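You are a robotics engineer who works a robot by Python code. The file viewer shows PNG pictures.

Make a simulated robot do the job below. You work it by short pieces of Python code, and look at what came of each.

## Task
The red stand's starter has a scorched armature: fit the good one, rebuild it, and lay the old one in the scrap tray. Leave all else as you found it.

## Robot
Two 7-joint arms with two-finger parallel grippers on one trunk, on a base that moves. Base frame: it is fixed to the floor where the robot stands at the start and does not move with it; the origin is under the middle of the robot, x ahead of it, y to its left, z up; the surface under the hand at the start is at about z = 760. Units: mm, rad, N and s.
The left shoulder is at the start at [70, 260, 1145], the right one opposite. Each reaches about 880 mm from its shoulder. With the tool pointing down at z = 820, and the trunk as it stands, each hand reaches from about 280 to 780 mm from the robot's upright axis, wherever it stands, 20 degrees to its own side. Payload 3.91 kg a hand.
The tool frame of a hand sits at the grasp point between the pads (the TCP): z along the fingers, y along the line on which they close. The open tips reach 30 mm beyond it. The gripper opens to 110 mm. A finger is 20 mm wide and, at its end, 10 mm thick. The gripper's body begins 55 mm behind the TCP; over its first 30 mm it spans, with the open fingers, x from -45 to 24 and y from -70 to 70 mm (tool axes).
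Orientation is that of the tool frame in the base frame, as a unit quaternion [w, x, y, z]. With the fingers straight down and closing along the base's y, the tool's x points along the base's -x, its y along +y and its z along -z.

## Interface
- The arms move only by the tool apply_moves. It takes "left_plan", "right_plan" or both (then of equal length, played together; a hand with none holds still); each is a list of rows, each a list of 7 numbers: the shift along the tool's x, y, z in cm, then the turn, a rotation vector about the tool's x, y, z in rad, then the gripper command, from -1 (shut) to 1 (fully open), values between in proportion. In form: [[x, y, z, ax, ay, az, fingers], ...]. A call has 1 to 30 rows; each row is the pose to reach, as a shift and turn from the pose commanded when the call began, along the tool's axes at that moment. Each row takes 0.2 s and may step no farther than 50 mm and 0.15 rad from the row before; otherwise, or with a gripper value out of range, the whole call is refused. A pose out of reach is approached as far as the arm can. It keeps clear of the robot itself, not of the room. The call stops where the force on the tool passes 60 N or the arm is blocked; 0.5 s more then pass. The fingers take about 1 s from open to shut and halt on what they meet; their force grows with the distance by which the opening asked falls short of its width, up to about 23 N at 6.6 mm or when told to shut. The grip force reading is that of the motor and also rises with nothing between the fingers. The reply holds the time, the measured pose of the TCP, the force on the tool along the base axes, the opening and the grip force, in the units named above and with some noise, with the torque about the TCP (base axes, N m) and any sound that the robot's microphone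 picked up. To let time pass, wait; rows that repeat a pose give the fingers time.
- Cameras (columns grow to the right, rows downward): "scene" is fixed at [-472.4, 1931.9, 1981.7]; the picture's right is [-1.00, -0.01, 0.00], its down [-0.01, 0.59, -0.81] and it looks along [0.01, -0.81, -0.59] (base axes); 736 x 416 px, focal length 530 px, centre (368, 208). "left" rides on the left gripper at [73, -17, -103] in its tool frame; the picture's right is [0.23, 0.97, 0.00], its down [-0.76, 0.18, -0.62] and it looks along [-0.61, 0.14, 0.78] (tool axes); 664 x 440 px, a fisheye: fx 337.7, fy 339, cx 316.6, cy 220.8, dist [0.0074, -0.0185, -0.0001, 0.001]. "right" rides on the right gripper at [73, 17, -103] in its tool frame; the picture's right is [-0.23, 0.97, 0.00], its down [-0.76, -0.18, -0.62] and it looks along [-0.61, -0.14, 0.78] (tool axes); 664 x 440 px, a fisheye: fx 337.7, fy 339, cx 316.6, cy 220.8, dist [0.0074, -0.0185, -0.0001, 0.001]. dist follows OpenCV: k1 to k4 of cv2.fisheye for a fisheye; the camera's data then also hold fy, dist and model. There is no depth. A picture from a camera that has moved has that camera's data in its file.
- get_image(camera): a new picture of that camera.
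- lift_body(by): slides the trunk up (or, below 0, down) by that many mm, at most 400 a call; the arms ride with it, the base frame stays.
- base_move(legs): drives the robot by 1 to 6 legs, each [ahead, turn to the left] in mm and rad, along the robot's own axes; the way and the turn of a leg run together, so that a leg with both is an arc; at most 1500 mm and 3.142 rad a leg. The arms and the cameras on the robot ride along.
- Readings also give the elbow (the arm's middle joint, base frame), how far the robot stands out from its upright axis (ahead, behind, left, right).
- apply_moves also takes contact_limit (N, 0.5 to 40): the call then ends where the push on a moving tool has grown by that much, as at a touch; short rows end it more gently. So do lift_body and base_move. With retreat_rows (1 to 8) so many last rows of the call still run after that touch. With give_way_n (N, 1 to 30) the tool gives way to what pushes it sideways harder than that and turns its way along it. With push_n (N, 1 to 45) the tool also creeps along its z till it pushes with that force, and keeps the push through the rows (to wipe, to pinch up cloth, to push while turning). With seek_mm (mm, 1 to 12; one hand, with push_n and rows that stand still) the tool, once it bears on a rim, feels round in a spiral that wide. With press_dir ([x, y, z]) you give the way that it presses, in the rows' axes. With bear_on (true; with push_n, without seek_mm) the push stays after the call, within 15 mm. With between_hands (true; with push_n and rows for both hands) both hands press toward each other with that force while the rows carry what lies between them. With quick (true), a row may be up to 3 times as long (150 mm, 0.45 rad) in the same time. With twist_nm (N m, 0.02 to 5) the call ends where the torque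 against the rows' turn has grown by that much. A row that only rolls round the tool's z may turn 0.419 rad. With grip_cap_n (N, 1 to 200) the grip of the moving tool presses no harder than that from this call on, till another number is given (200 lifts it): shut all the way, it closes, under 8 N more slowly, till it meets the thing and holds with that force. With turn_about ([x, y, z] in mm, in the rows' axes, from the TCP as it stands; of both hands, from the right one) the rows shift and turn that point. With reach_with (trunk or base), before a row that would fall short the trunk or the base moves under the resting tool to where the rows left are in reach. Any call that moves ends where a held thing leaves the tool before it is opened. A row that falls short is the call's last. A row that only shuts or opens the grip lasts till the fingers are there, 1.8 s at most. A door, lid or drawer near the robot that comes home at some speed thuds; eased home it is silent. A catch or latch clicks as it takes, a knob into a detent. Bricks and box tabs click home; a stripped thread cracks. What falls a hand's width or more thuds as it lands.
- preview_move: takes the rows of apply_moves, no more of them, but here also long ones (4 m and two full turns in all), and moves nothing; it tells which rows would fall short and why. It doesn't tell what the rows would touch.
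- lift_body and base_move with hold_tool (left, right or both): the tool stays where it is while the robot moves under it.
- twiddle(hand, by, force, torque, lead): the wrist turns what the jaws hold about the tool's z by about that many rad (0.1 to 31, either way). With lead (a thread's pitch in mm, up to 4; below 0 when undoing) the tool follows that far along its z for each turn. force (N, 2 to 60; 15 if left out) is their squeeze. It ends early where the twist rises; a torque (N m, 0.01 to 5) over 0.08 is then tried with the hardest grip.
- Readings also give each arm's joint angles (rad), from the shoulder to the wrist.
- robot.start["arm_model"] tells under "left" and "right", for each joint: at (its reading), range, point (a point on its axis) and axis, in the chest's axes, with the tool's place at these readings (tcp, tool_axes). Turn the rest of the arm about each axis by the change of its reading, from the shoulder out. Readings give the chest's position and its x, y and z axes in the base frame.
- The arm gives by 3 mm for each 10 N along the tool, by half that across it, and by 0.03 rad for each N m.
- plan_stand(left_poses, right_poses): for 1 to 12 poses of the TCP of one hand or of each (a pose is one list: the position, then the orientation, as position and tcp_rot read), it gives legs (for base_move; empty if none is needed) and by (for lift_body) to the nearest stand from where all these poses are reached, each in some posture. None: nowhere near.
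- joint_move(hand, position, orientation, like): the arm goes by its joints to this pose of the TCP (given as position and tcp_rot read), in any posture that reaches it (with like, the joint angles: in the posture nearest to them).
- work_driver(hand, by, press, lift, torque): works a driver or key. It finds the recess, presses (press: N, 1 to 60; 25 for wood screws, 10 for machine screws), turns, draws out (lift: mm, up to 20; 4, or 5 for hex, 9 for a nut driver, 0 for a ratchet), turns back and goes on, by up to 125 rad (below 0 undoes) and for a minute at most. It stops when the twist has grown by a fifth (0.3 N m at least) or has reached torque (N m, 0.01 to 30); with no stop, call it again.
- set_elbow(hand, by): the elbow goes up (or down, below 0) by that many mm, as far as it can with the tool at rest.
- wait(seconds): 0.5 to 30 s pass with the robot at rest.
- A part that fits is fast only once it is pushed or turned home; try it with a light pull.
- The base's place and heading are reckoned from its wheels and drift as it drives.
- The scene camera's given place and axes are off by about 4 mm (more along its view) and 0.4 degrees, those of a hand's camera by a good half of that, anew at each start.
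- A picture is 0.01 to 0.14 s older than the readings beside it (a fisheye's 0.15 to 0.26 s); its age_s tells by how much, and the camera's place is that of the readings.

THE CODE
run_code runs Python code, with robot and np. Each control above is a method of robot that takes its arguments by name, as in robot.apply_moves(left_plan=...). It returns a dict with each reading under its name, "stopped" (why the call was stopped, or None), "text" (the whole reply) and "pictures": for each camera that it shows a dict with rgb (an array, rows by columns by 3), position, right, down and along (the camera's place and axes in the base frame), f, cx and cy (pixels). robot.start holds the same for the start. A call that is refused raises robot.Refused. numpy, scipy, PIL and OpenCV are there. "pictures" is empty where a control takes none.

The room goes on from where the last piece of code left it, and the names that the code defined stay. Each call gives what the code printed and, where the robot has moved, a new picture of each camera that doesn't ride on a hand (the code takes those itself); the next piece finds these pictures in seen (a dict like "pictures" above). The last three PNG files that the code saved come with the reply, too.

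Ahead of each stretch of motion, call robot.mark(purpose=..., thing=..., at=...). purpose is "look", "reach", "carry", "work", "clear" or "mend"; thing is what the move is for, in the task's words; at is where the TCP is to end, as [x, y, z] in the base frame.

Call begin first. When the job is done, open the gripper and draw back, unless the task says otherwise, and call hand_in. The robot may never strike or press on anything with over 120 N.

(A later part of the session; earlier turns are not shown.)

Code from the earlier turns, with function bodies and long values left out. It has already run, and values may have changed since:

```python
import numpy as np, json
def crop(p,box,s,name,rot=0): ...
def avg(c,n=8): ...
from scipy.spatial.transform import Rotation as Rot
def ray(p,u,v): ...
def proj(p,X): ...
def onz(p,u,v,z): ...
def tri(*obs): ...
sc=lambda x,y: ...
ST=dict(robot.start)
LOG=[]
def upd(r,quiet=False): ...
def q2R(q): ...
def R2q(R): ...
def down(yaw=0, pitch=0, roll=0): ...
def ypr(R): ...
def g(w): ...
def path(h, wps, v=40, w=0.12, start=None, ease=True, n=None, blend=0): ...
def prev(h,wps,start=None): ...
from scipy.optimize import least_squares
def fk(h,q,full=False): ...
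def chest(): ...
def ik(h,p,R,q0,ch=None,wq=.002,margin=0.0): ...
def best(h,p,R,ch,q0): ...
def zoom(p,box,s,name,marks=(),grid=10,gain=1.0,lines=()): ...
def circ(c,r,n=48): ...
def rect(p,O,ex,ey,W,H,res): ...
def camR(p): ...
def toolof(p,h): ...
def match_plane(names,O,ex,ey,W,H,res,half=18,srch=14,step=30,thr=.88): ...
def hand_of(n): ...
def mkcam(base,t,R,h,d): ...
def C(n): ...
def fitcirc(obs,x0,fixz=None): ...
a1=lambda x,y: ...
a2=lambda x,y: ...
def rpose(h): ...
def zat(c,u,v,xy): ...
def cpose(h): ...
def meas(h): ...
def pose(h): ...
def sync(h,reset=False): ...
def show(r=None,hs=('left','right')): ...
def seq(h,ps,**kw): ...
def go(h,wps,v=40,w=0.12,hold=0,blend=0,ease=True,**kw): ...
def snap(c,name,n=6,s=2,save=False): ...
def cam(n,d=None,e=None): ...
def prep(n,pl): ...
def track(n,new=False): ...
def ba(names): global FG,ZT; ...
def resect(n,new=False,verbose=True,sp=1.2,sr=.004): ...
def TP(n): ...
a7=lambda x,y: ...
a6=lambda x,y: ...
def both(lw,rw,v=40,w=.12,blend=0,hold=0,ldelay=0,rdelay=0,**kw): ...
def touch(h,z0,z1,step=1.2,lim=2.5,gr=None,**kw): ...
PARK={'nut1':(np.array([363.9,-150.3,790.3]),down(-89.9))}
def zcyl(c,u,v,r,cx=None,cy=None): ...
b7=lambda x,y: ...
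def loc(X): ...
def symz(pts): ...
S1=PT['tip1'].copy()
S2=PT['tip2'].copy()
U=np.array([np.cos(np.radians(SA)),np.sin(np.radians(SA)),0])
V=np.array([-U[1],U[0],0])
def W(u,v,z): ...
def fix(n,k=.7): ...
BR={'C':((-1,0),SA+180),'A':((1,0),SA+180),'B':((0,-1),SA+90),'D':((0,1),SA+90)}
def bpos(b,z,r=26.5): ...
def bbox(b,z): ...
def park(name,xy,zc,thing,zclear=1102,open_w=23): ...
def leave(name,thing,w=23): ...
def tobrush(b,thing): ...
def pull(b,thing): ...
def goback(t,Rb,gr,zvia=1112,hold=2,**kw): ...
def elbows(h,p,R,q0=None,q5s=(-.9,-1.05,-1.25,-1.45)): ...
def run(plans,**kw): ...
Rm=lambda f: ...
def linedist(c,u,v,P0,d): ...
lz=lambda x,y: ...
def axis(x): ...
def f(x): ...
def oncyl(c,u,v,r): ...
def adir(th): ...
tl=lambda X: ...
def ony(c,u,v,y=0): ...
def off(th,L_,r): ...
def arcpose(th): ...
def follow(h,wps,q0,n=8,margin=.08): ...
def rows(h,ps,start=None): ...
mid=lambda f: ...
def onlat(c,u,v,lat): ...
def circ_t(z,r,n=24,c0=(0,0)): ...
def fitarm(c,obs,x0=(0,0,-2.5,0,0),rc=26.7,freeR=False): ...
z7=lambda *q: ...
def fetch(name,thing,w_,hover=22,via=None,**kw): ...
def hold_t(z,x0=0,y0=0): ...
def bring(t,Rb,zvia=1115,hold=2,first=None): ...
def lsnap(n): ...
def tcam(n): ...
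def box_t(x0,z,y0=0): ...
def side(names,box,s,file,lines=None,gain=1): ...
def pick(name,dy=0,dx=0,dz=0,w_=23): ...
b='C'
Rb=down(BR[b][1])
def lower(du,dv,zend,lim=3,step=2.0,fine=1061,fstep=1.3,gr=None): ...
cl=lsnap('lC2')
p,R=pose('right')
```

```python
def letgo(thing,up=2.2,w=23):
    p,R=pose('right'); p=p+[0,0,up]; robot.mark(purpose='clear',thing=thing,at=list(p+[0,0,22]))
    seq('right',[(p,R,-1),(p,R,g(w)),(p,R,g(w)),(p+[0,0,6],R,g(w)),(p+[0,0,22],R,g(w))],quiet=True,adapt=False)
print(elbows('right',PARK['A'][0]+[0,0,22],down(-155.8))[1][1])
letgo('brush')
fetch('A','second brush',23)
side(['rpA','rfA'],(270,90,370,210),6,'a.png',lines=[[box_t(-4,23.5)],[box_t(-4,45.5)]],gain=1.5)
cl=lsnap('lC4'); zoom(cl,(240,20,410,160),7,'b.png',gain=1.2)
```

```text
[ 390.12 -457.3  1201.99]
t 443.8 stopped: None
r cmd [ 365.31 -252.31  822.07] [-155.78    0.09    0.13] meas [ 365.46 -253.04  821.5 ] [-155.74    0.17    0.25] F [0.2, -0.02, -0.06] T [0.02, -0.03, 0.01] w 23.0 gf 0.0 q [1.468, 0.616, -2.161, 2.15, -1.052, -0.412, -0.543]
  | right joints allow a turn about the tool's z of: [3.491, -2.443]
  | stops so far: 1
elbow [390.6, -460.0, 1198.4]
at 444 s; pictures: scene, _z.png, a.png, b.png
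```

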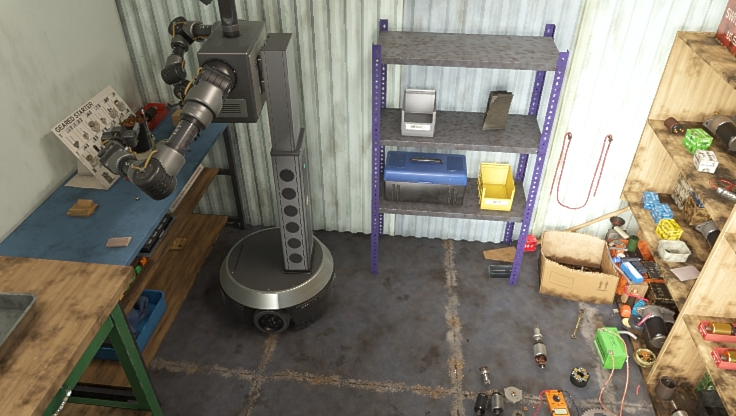

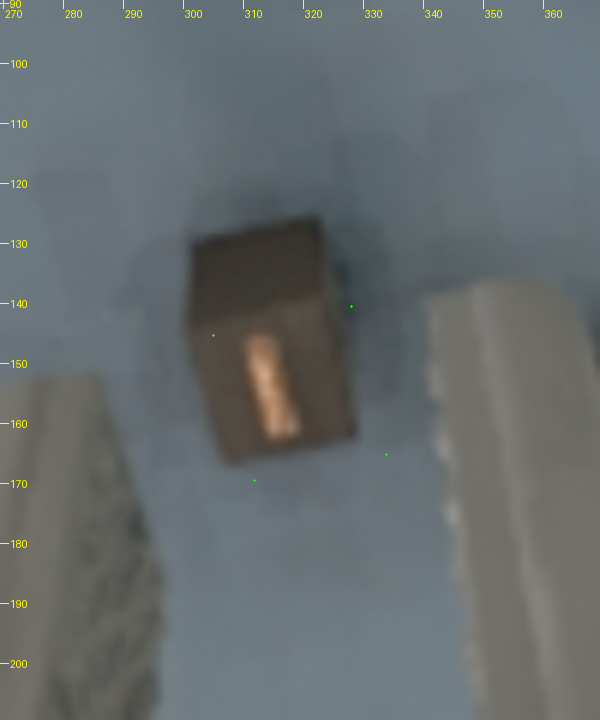

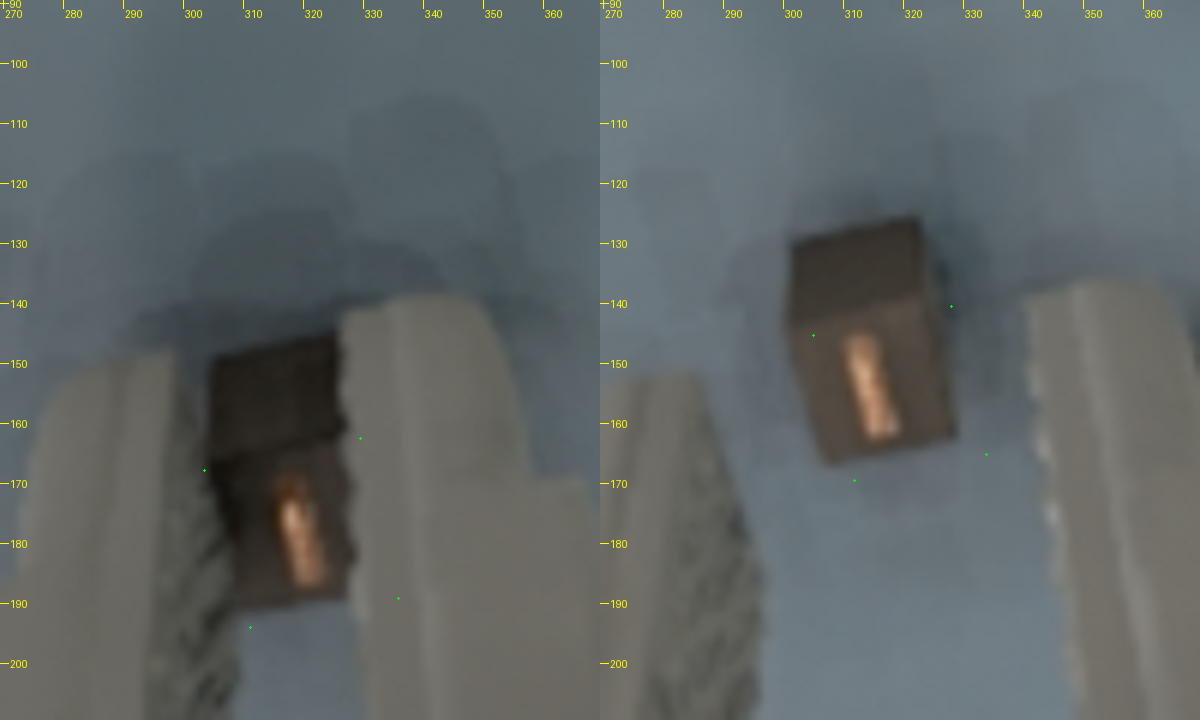

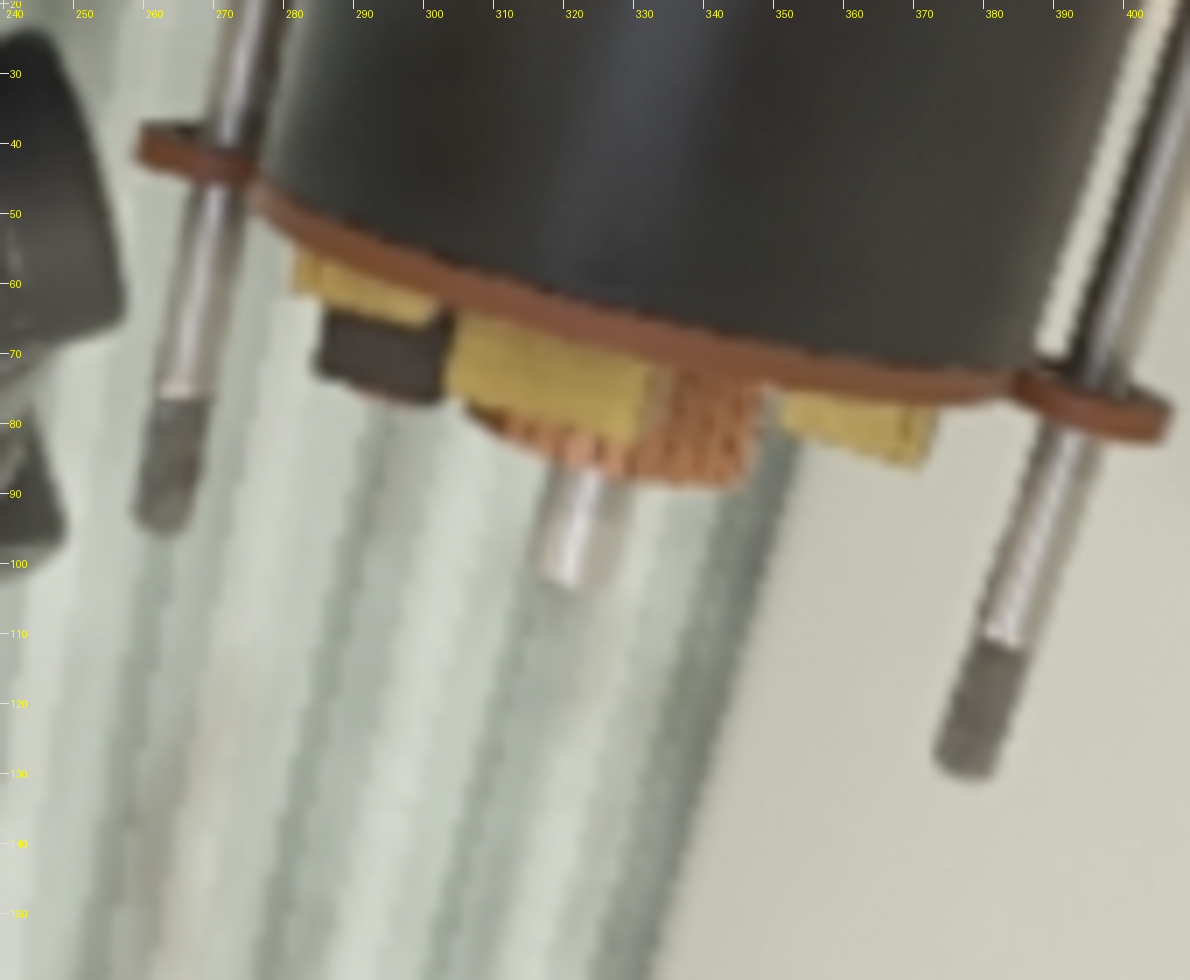

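```python
def topxy(n,uv,z):
    c=tcam(n); P=[]
    for u in uv:
        s=least_squares(lambda a:proj(c,np.r_[a,z])-np.array(u),[0,0]); P.append(s.x)
    P=np.array(P); print(P.round(2).tolist(),'mean',P.mean(0)); return P.mean(0)
m=topxy('rfA',[(300.5,143.5),(323.5,138.5),(306.8,167),(329,162.3)],45.3)
topxy('rpA',[(305,166.3),(308.5,191.5)],23.5)
pick('A',dy=m[1],dx=0,dz=-0.3)
side(['rgA','rpA','rkA'],(270,100,370,220),6,'a.png',lines=[[box_t(-4,23.5)]]*3,gain=1.5)
```

```text
[[4.65, -7.59], [4.71, 3.84], [-8.81, -7.8], [-8.7, 3.67]] mean [-2.04 -1.97]
[[3.62, -4.93], [-9.37, -6.6]] mean [-2.88 -5.77]
t 446.2 stopped: None
r cmd [ 364.5  -250.52  800.35] [-155.78    0.09    0.13] meas [ 364.22 -251.5   800.56] [-155.78    0.19    0.2 ] F [-0.04, 0.04, 0.38] T [-0.02, -0.01, -0.01] w 11.1 gf 22.4 q [1.415, 0.607, -2.164, 2.101, -1.023, -0.438, -0.585]
  | right joints allow a turn about the tool's z of: [3.491, -2.443]
  | stops so far: 1
at 446 s; pictures: scene, _z.png, a.png
```

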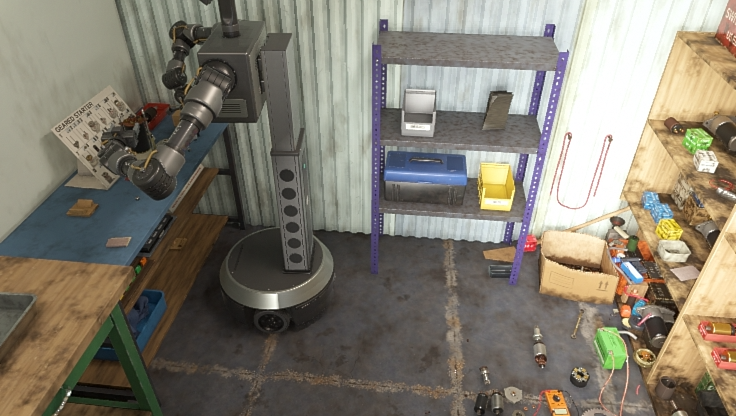

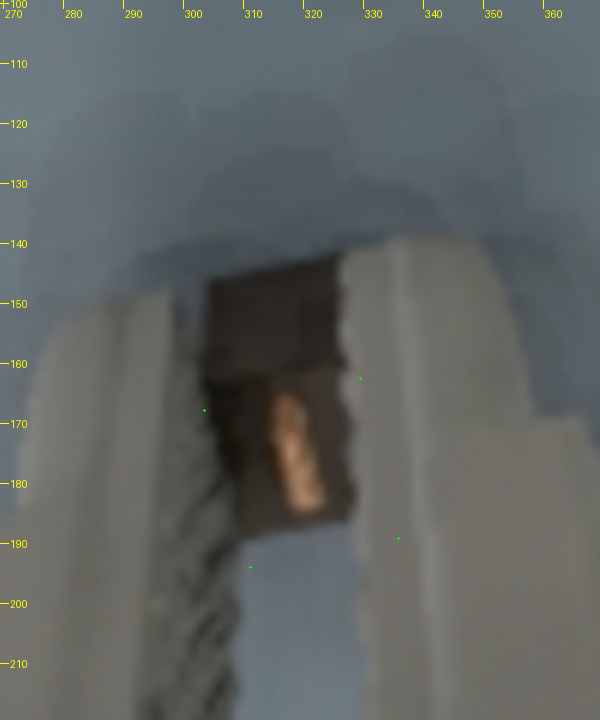

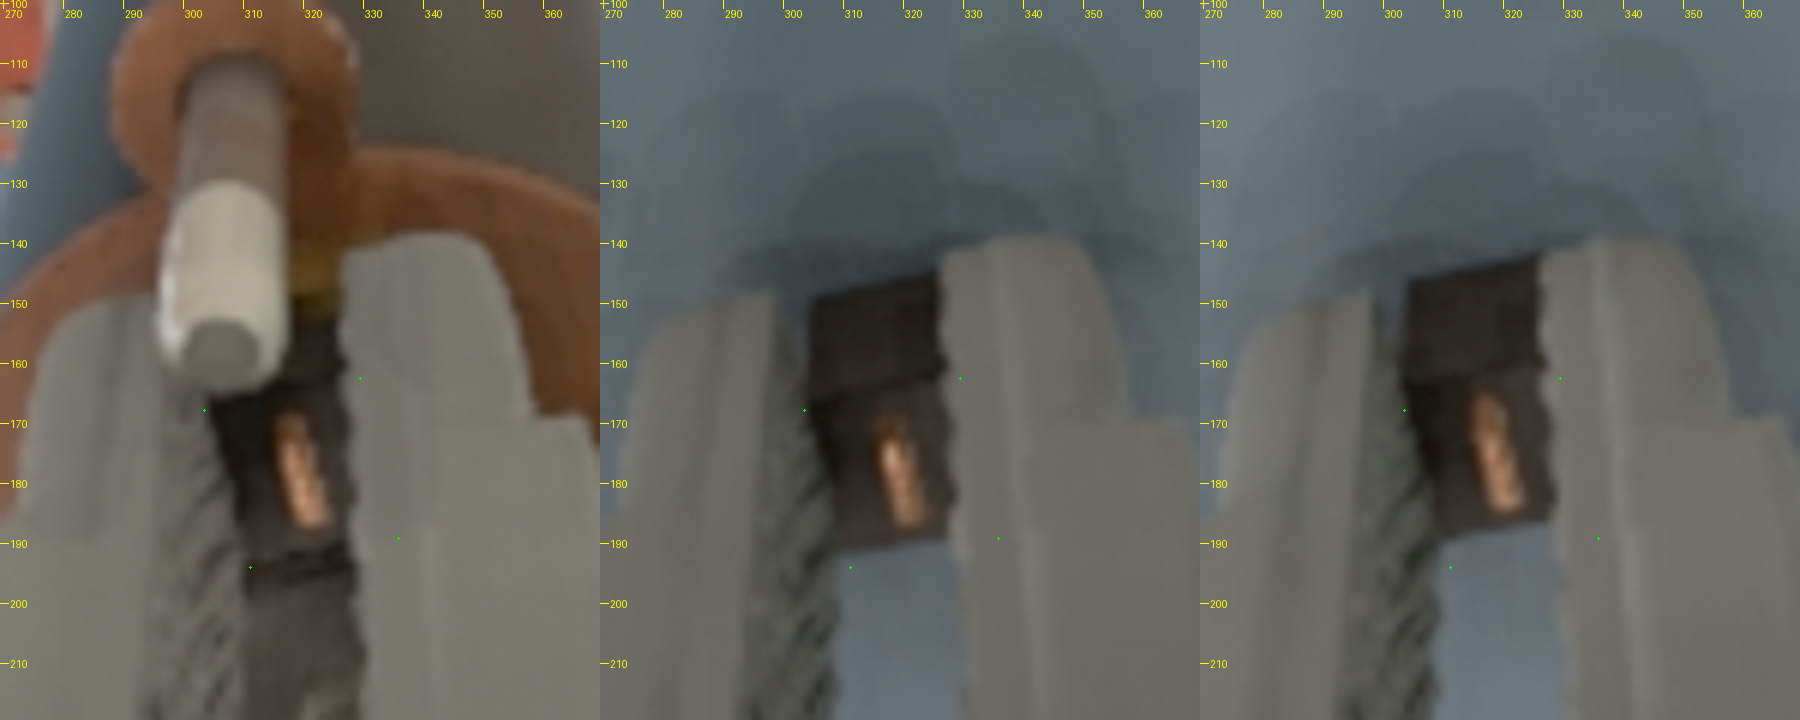

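```python
b='A'; Rb=down(BR[b][1])
robot.mark(purpose='carry',thing='second brush, into its holder',at=list(bpos(b,1052,25.4)))
r=bring(bpos(b,1072,25.6)-0.7*np.r_[V[:2],0],Rb)
snap('right','rA1'); c=resect('rA1'); print(loc(TP('rA1')[0]), 'ref', loc(TP('ruA')[0]), ypr(TP('ruA')[1]), loc(TP('rgA')[0]))
side(['ruA','rA1'],(250,80,390,230),6,'a.png',gain=1.4)
cl=lsnap('lA1'); zoom(cl,(240,20,410,160),7,'b.png',gain=1.2)
```

```text
t 450.2 stopped: None
r cmd [ 505.2    56.49 1072.3 ] [-155.82   -0.07    0.  ] meas [ 505.4    55.52 1072.91] [-155.76   -0.22    0.01] F [0.21, 0.02, -0.11] T [-0.01, -0.02, -0.04] w 11.1 gf 22.9 q [2.018, -0.185, -1.969, 1.422, -1.152, 0.499, -0.368]
  | right joints allow a turn about the tool's z of: [3.491, -2.618]
  | stops so far: 1
rA1 marks {'sheet': 23, 'table': 47} rms 0.33 tcp [ 505.86   56.1  1072.5 ] [-155.91   -0.24   -0.05] sd [0.35 0.29 0.13] minus cmd [ 0.66 -0.4   0.2 ]
[  25.93   -1.82 1072.5 ] ref [  26.11   -0.68 1070.13] [-155.88   -0.29   -0.07] [  26.45   -0.6  1051.99]
at 450 s; pictures: scene, _z.png, a.png, b.png
```

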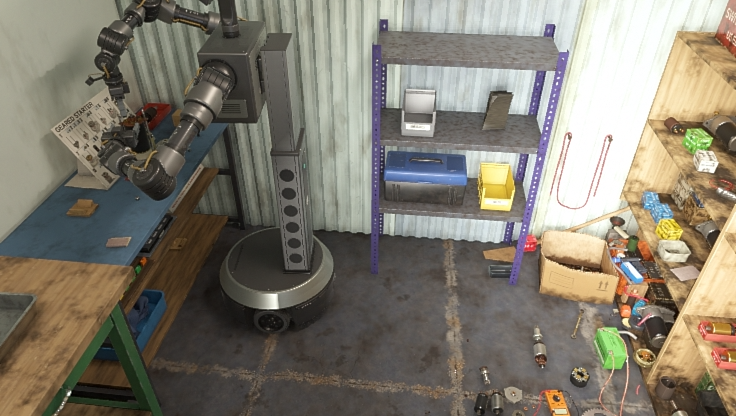

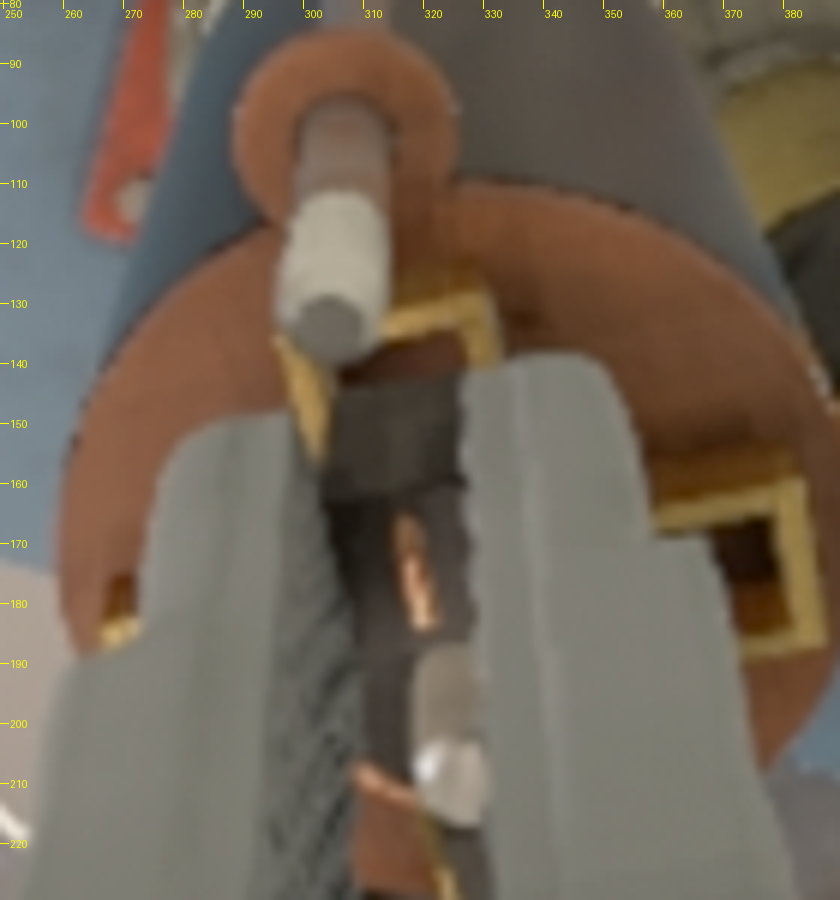

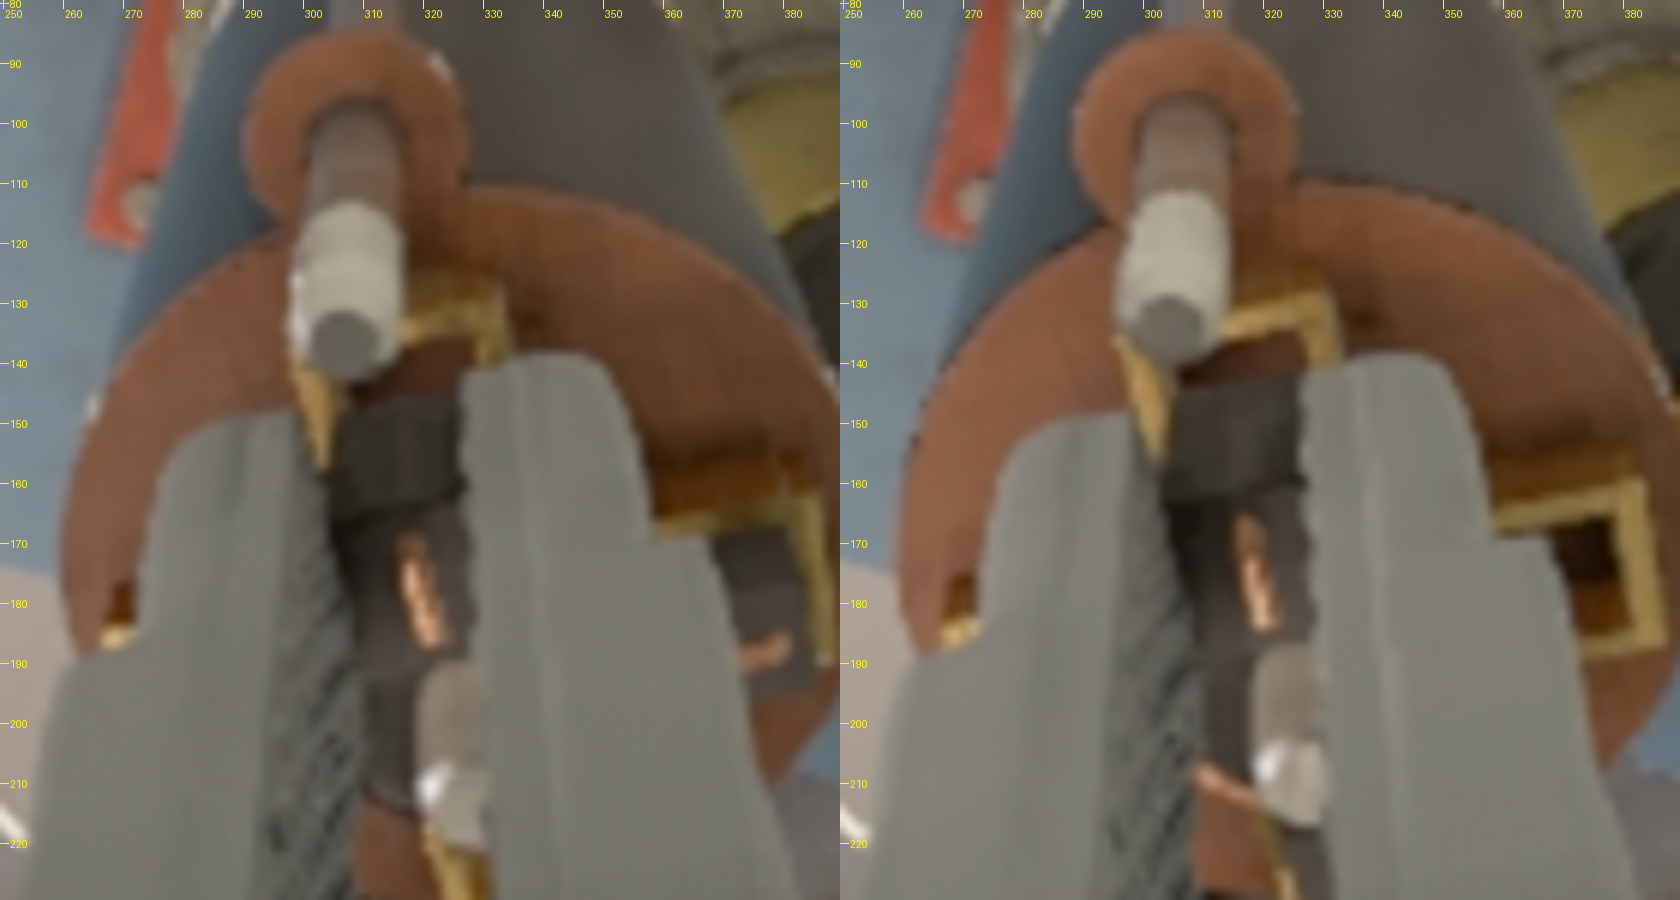

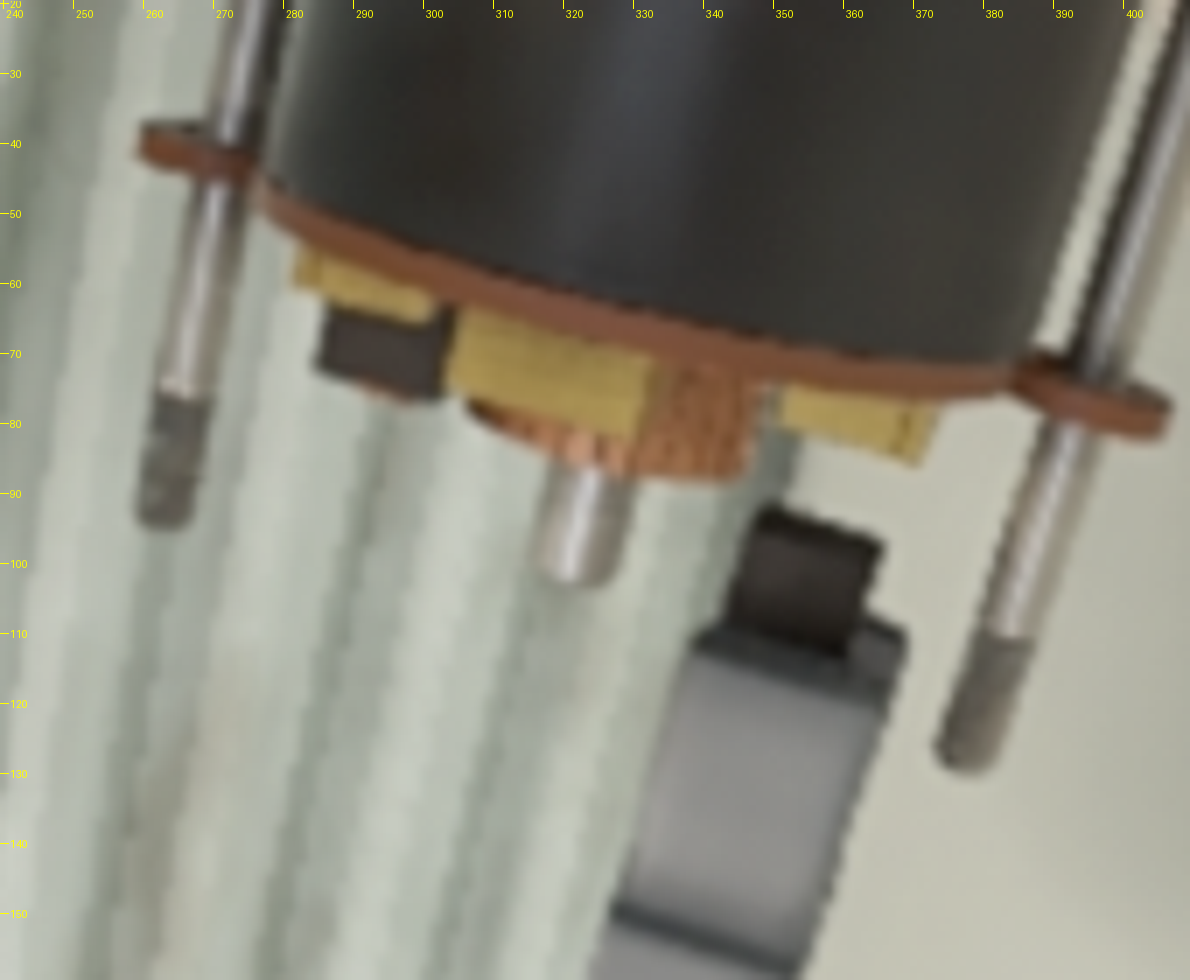

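```python
print(loc(cl['position']))
def lineL(a,b,n=12): return [np.array(a)+(np.array(b)-np.array(a))*t for t in np.linspace(0,1,n)]
ln=[lineL(W(u,6,1012),W(u,6,1050)) for u in(15.5,29.5)]+[lineL(W(u,8.4,1012.6),W(u,8.4,1019.7),4) for u in(16,32.3)]+[lineL(W(-u,6,1019),W(-u,6,1028.5),4) for u in(15.5,29.5)]+[lineL(W(-u,8.4,1012.6),W(-u,8.4,1019.7),4) for u in(16,32.3)]
zoom(cl,(275,50,385,125),12,'b.png',gain=1.2,lines=ln,marks=[S2,S1])
```

```text
[ 38.32 235.48 967.5 ]
at 450 s; pictures: b.png
```

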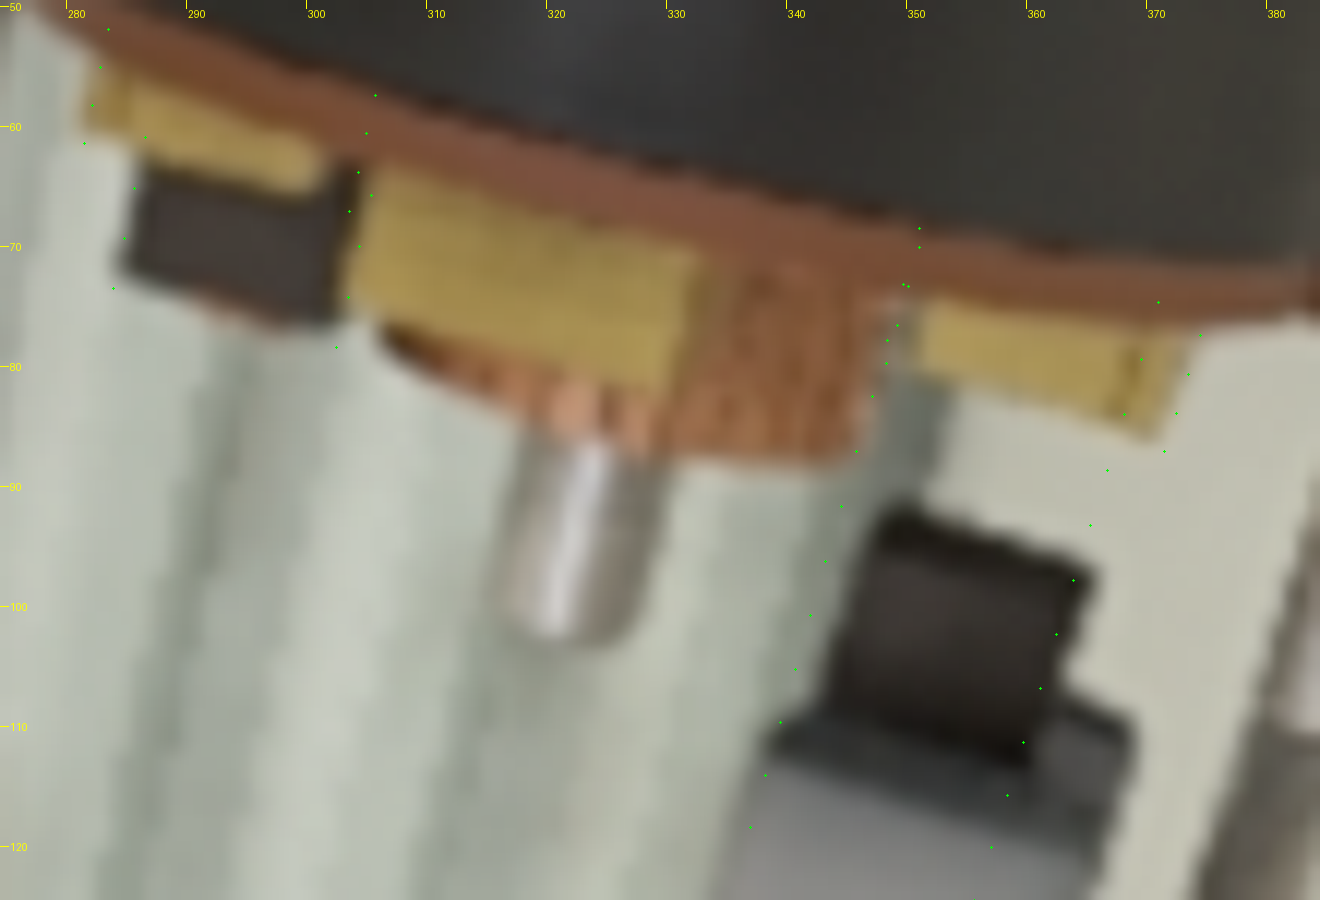

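```python
r=lower(-1.5,1.15,1048.5,lim=5)
snap('right','rA2'); c=resect('rA2'); print(loc(TP('rA2')[0]), 'ref', loc(TP('rgA')[0]))
side(['rgA','rA2'],(250,80,390,230),6,'a.png',gain=1.4)
cl=lsnap('lA2'); zoom(cl,(275,50,385,125),10,'b.png',gain=1.2,lines=ln)
```

```text
t 454.0 stopped: stopped in row 17 (right hand): the force on the tool changed by as much as was asked; the commanded pose now lies on the row's line, as far along as the tool got
r cmd [ 503.44   55.7  1051.92] [-155.82   -0.21    0.04] meas [ 503.44   55.7  1051.92] [-155.82   -0.21    0.04] F [-0.2, -0.5, 1.1] T [0.01, -0.01, 0.0] w 11.1 gf 22.4 q [1.979, -0.187, -1.979, 1.433, -1.138, 0.459, -0.356]
  | right joints allow a turn about the tool's z of: [3.491, -2.618]
  | stops so far: 1
  | stopped in row 17 (right hand): the force on the tool changed by as much as was asked; the commanded pose now lies on the row's line, as far along as the tool got
rA2 marks {'sheet': 20, 'table': 50} rms 0.4 tcp [ 503.83   55.95 1051.81] [-155.89   -0.23   -0.03] sd [0.34 0.28 0.13] minus cmd [ 0.39  0.25 -0.1 ]
[  24.02   -1.13 1051.81] ref [  26.45   -0.6  1051.99]
at 454 s; pictures: scene, _z.png, a.png, b.png
```

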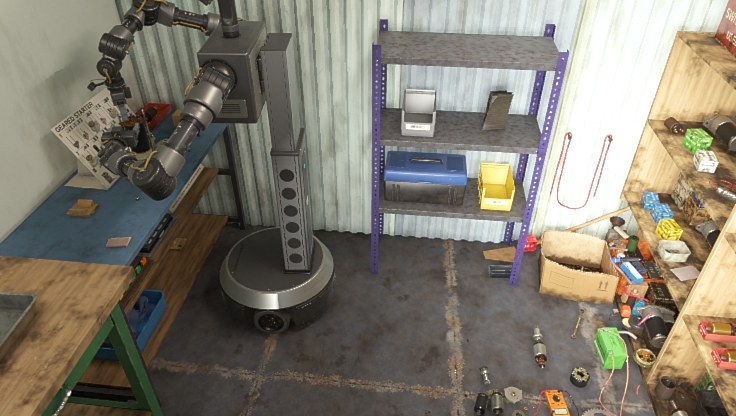

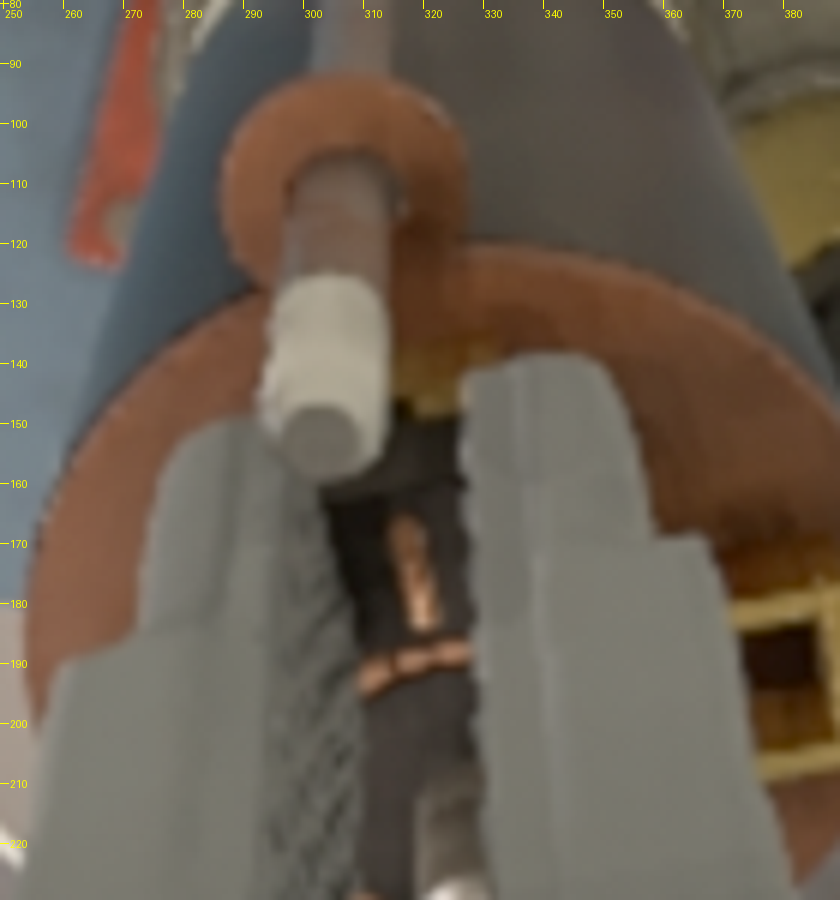

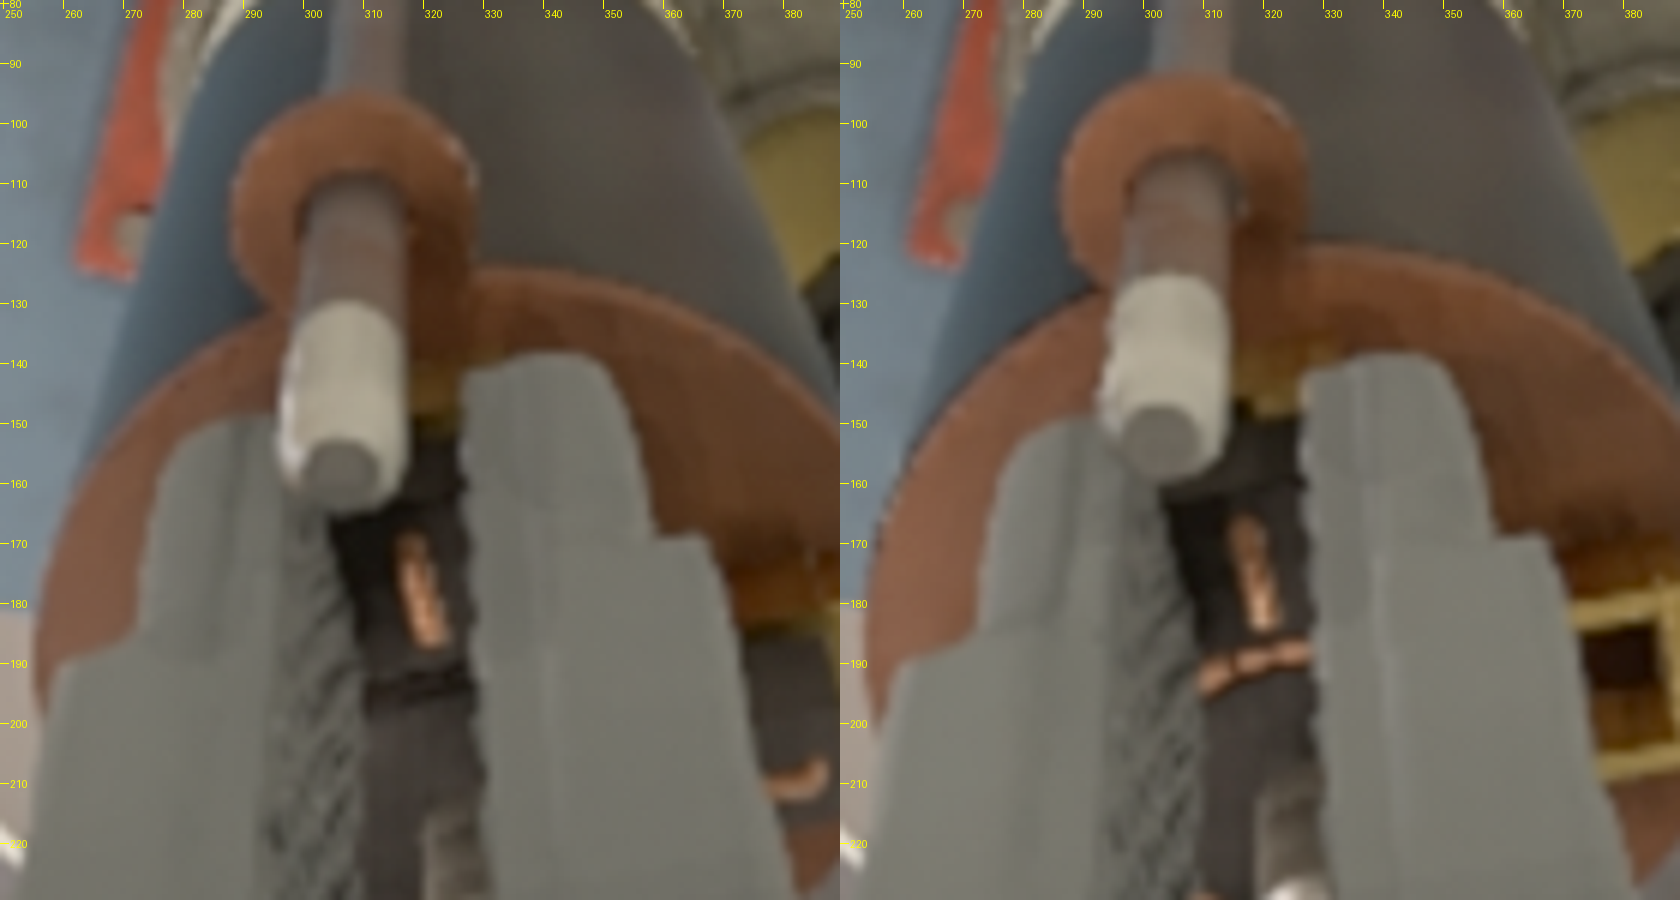

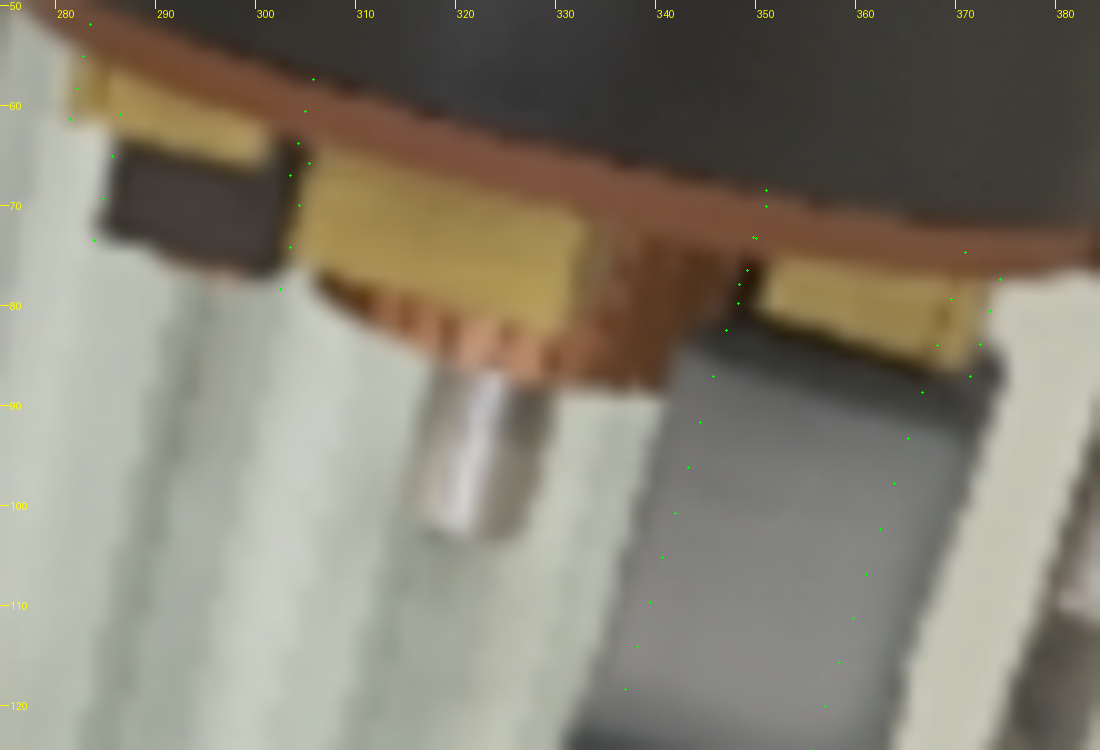

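```python
t=PARK['B'][0]; Rb=down(114.3)
for p_,yw in [((400,-160,1045),160),((370,-200,900),125),((365,-255,862),116),(t+[0,0,45],114.3),(t+[0,0,22],114.3),(t,114.3)]:
    print(np.round(p_),yw,[(e[1].round(0).tolist()) for e in elbows('right',np.array(p_,float),down(yw))[:3]])
for i,l in enumerate(LOG):
    e=l.get('right_elbow')
    if e is not None and e[1]<-475: print(i,l.get('time'),e,l.get('right_position',l.get('right_tcp_pos')),l['right_joint angles'])
print(ST.keys())
```

```text
[ 400 -160 1045] 160 [[380.0, -355.0, 1447.0], [391.0, -372.0, 1419.0], [404.0, -388.0, 1377.0]]
[ 370 -200  900] 125 [[426.0, -374.0, 1313.0], [423.0, -395.0, 1285.0], [416.0, -415.0, 1244.0]]
[ 365 -255  862] 116 [[404.0, -438.0, 1271.0], [394.0, -457.0, 1244.0], [379.0, -476.0, 1204.0]]
[ 362. -293.  844.] 114.3 [[378.0, -481.0, 1252.0], [364.0, -499.0, 1225.0], [344.0, -515.0, 1185.0]]
[ 362. -293.  821.] 114.3 [[376.0, -484.0, 1228.0], [359.0, -501.0, 1200.0], [336.0, -515.0, 1161.0]]
[ 362. -293.  799.] 114.3 [[372.0, -486.0, 1204.0], [353.0, -502.0, 1177.0], [328.0, -515.0, 1137.0]]
47 296.8 [359.5, -501.1, 1190.2] [361.3, -293.2, 806.2] [1.415, 0.752, -2.143, 2.124, -1.019, -0.436, 0.855]
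48 298.6 [357.1, -499.2, 1185.1] [362.1, -293.4, 799.4] [1.398, 0.752, -2.142, 2.103, -1.007, -0.442, 0.834]
49 300.1 [354.7, -502.6, 1199.8] [360.2, -293.9, 821.8] [1.443, 0.763, -2.131, 2.164, -1.054, -0.424, 0.89]
54 311.1 [323.9, -517.1, 1379.8] [374.1, -293.3, 1045.2] [2.089, 0.812, -2.044, 2.449, -1.248, 0.161, 1.166]
dict_keys(['stopped', 'text', 'time', 'left_position', 'left_tcp_rot', 'left_ft_force', 'left_ft_torque', 'left_grip_width', 'left_gripper_force', 'left_joint angles', 'left_elbow', 'right_position', 'right_tcp_rot', 'right_ft_force', 'right_ft_torque', 'right_grip_width', 'right_gripper_force', 'right_joint angles', 'right_elbow', 'trunk travel left (down, up)', 'robot x, y, heading', 'stands out', 'chest position', 'chest axes', 'pictures', 'arm_model', 'right hand out of reach, approached as far as the arm can', "right joints allow a turn about the tool's z of", 'left_mean force', 'right_mean force', 'fingers rolled', 'strokes', "left joints allow a turn about the tool's z of", 'stopped in row 7 (right hand)', 'stopped in row 6 (left hand)', 'stopped in row 8 (right hand)', 'the right forearm leant on something, up to 26 N', 'stops so far', 'stopped in row 14 (right hand)', 'stopped in row 12 (right hand)', 'stopped in row 6 (right hand)', 'stopped in row 10 (right hand)', 'stopped in row 15 (right hand)', 'stopped in row 17 (right hand)'])
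at 454 s; pictures: none, as the robot has not moved
```

```python
letgo('second brush',up=0)
p,R=pose('right'); t=PARK['B'][0]; Rb=down(114.3); Rm=lambda f:R*Rot.from_rotvec(f*(R.inv()*Rb).as_rotvec())
robot.mark(purpose='reach',thing='third brush',at=list(t))
wp=[((p[0],p[1],1106),R),((p[0]-20,p[1]-60,1112),Rm(.1)),((395,-150,1045),Rm(.45)),((370,-200,905),Rm(.85)),((364,-262,858),Rb),(t+[0,1,40],Rb),(t+[0,0,22],Rb)]
go('right',wp,blend=.55,hold=2); print('elbow',ST['right_elbow']); snap('right','rfB')
side(['rpB','rfB'],(270,90,370,210),6,'a.png',lines=[[box_t(-4,23.5)],[box_t(-4,45.5)]],gain=1.5)
cl=lsnap('lA3'); zoom(cl,(275,50,385,125),10,'b.png',gain=1.2,lines=ln)
```

```text
t 460.1 stopped: None
r cmd [ 361.48 -293.54  820.78] [114.45  -0.04   0.12] meas [ 361.13 -293.84  820.25] [114.6   -0.07   0.24] F [0.37, 0.08, -0.23] T [-0.02, -0.02, 0.01] w 22.9 gf 0.1 q [1.468, 0.75, -2.161, 2.161, -1.04, -0.412, 0.89]
  | right joints allow a turn about the tool's z of: [2.094, -3.84]
  | stops so far: 1
elbow [361.3, -500.4, 1204.4]
at 460 s; pictures: scene, _z.png, a.png, b.png
```

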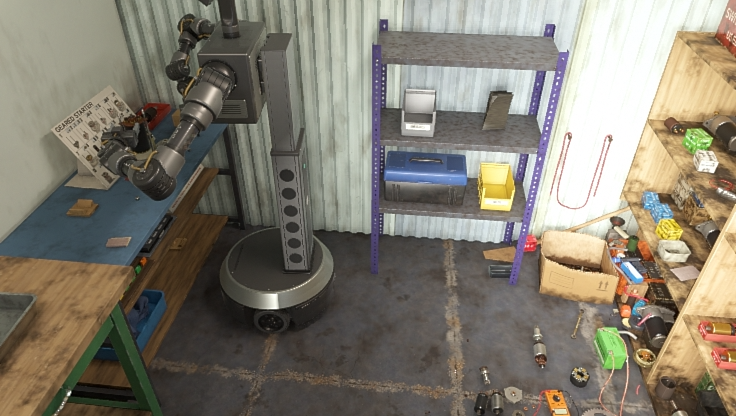

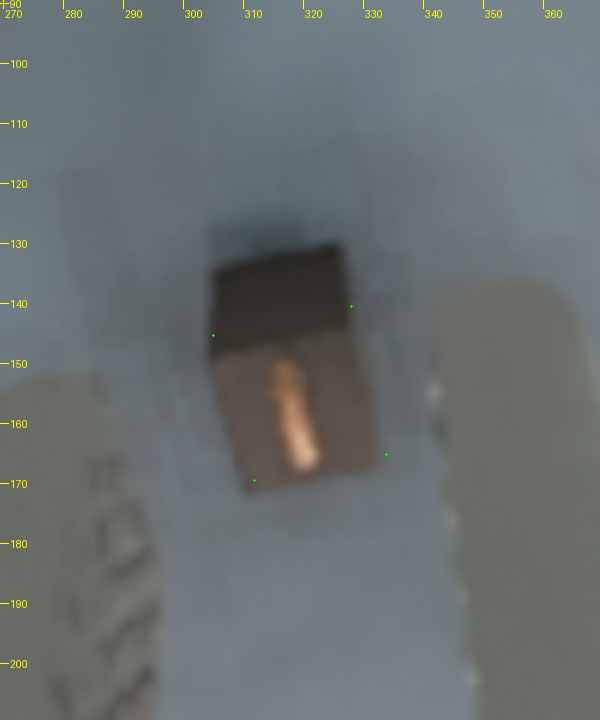

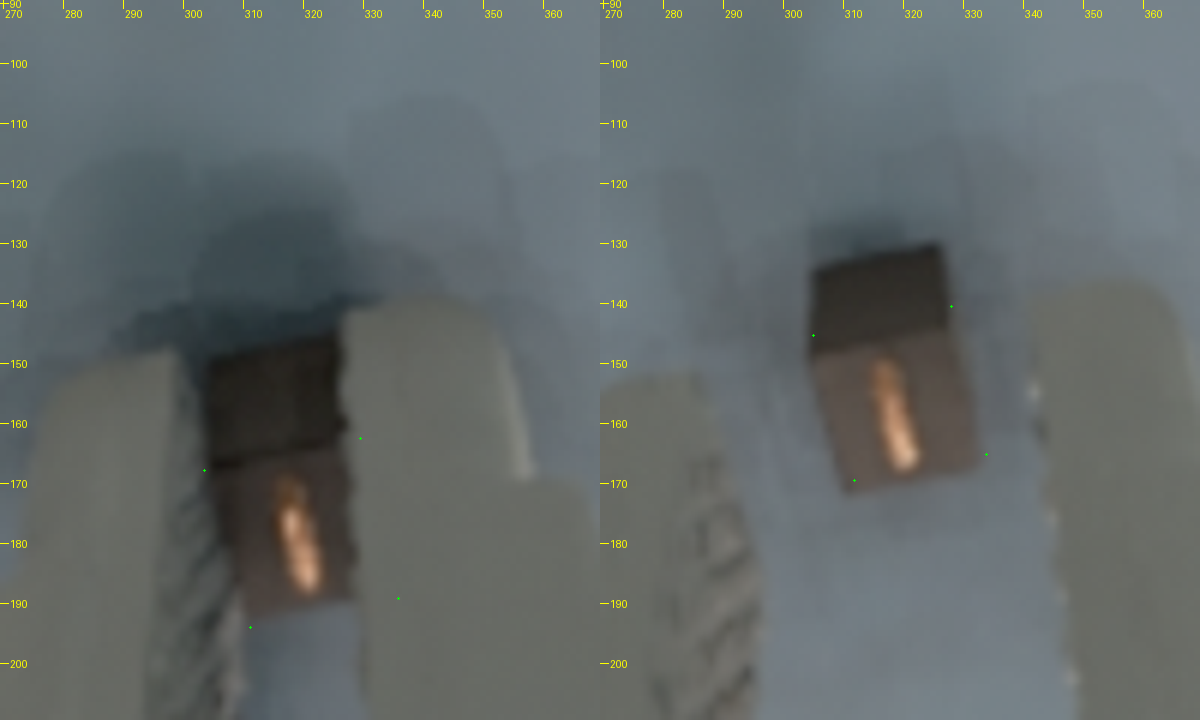

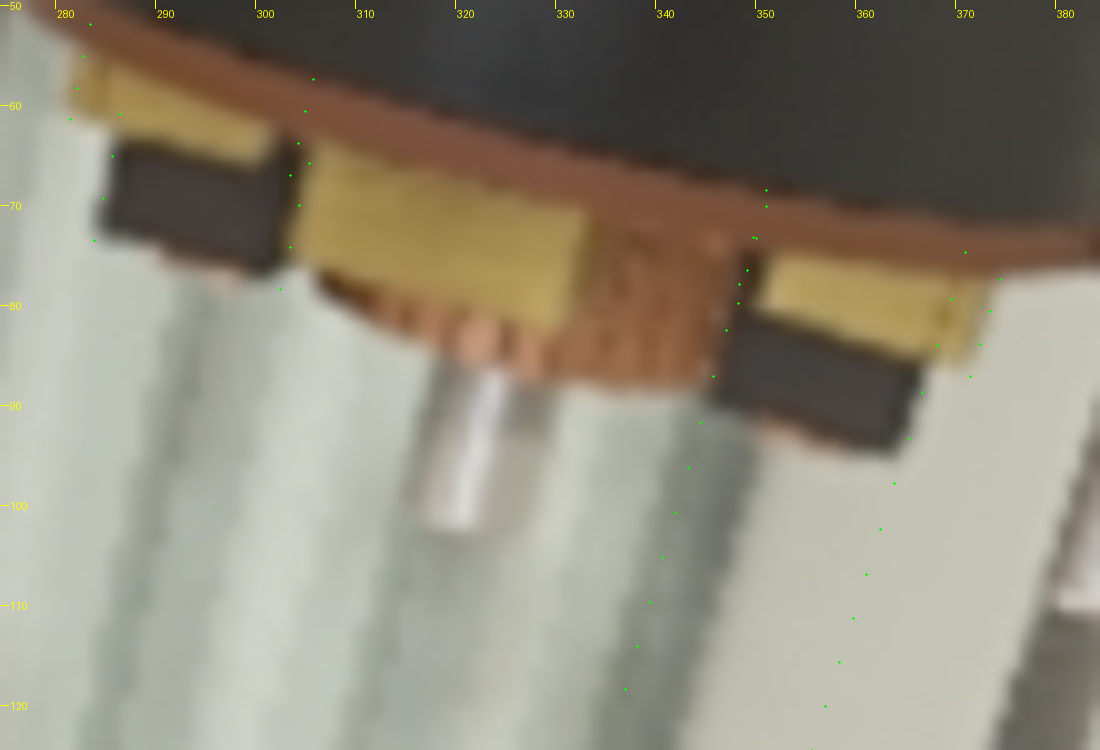

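```python
m=topxy('rfB',[(304.2,149),(327.2,144.3),(310.2,172),(333,167.5)],44.0)
m0=topxy('rpB',[(304.3,167.5),(309.5,193)],22.6)
pick('B',dy=m[1],dx=np.clip(m[0]+3.6,-1.5,1.5),dz=0.5); print(ST['right_elbow'])
side(['rgB','rpB','rkB'],(270,100,370,220),6,'a.png',lines=[[box_t(-4,23.5)]]*3,gain=1.5)
```

```text
[[1.95, -6.38], [1.89, 5.01], [-11.31, -6.63], [-11.34, 5.11]] mean [-4.7  -0.72]
[[3.6, -5.22], [-9.68, -6.2]] mean [-3.04 -5.71]
t 462.2 stopped: None
r cmd [ 361.68 -292.24  799.81] [114.45  -0.04   0.12] meas [ 361.67 -292.17  799.72] [114.08  -0.15   0.13] F [0.11, 0.05, 0.37] T [0.0, 0.02, 0.0] w 10.9 gf 23.0 q [1.417, 0.738, -2.161, 2.112, -1.009, -0.436, 0.86]
  | right joints allow a turn about the tool's z of: [2.094, -3.84]
  | stops so far: 1
[360.0, -495.4, 1185.2]
at 462 s; pictures: scene, _z.png, a.png
```

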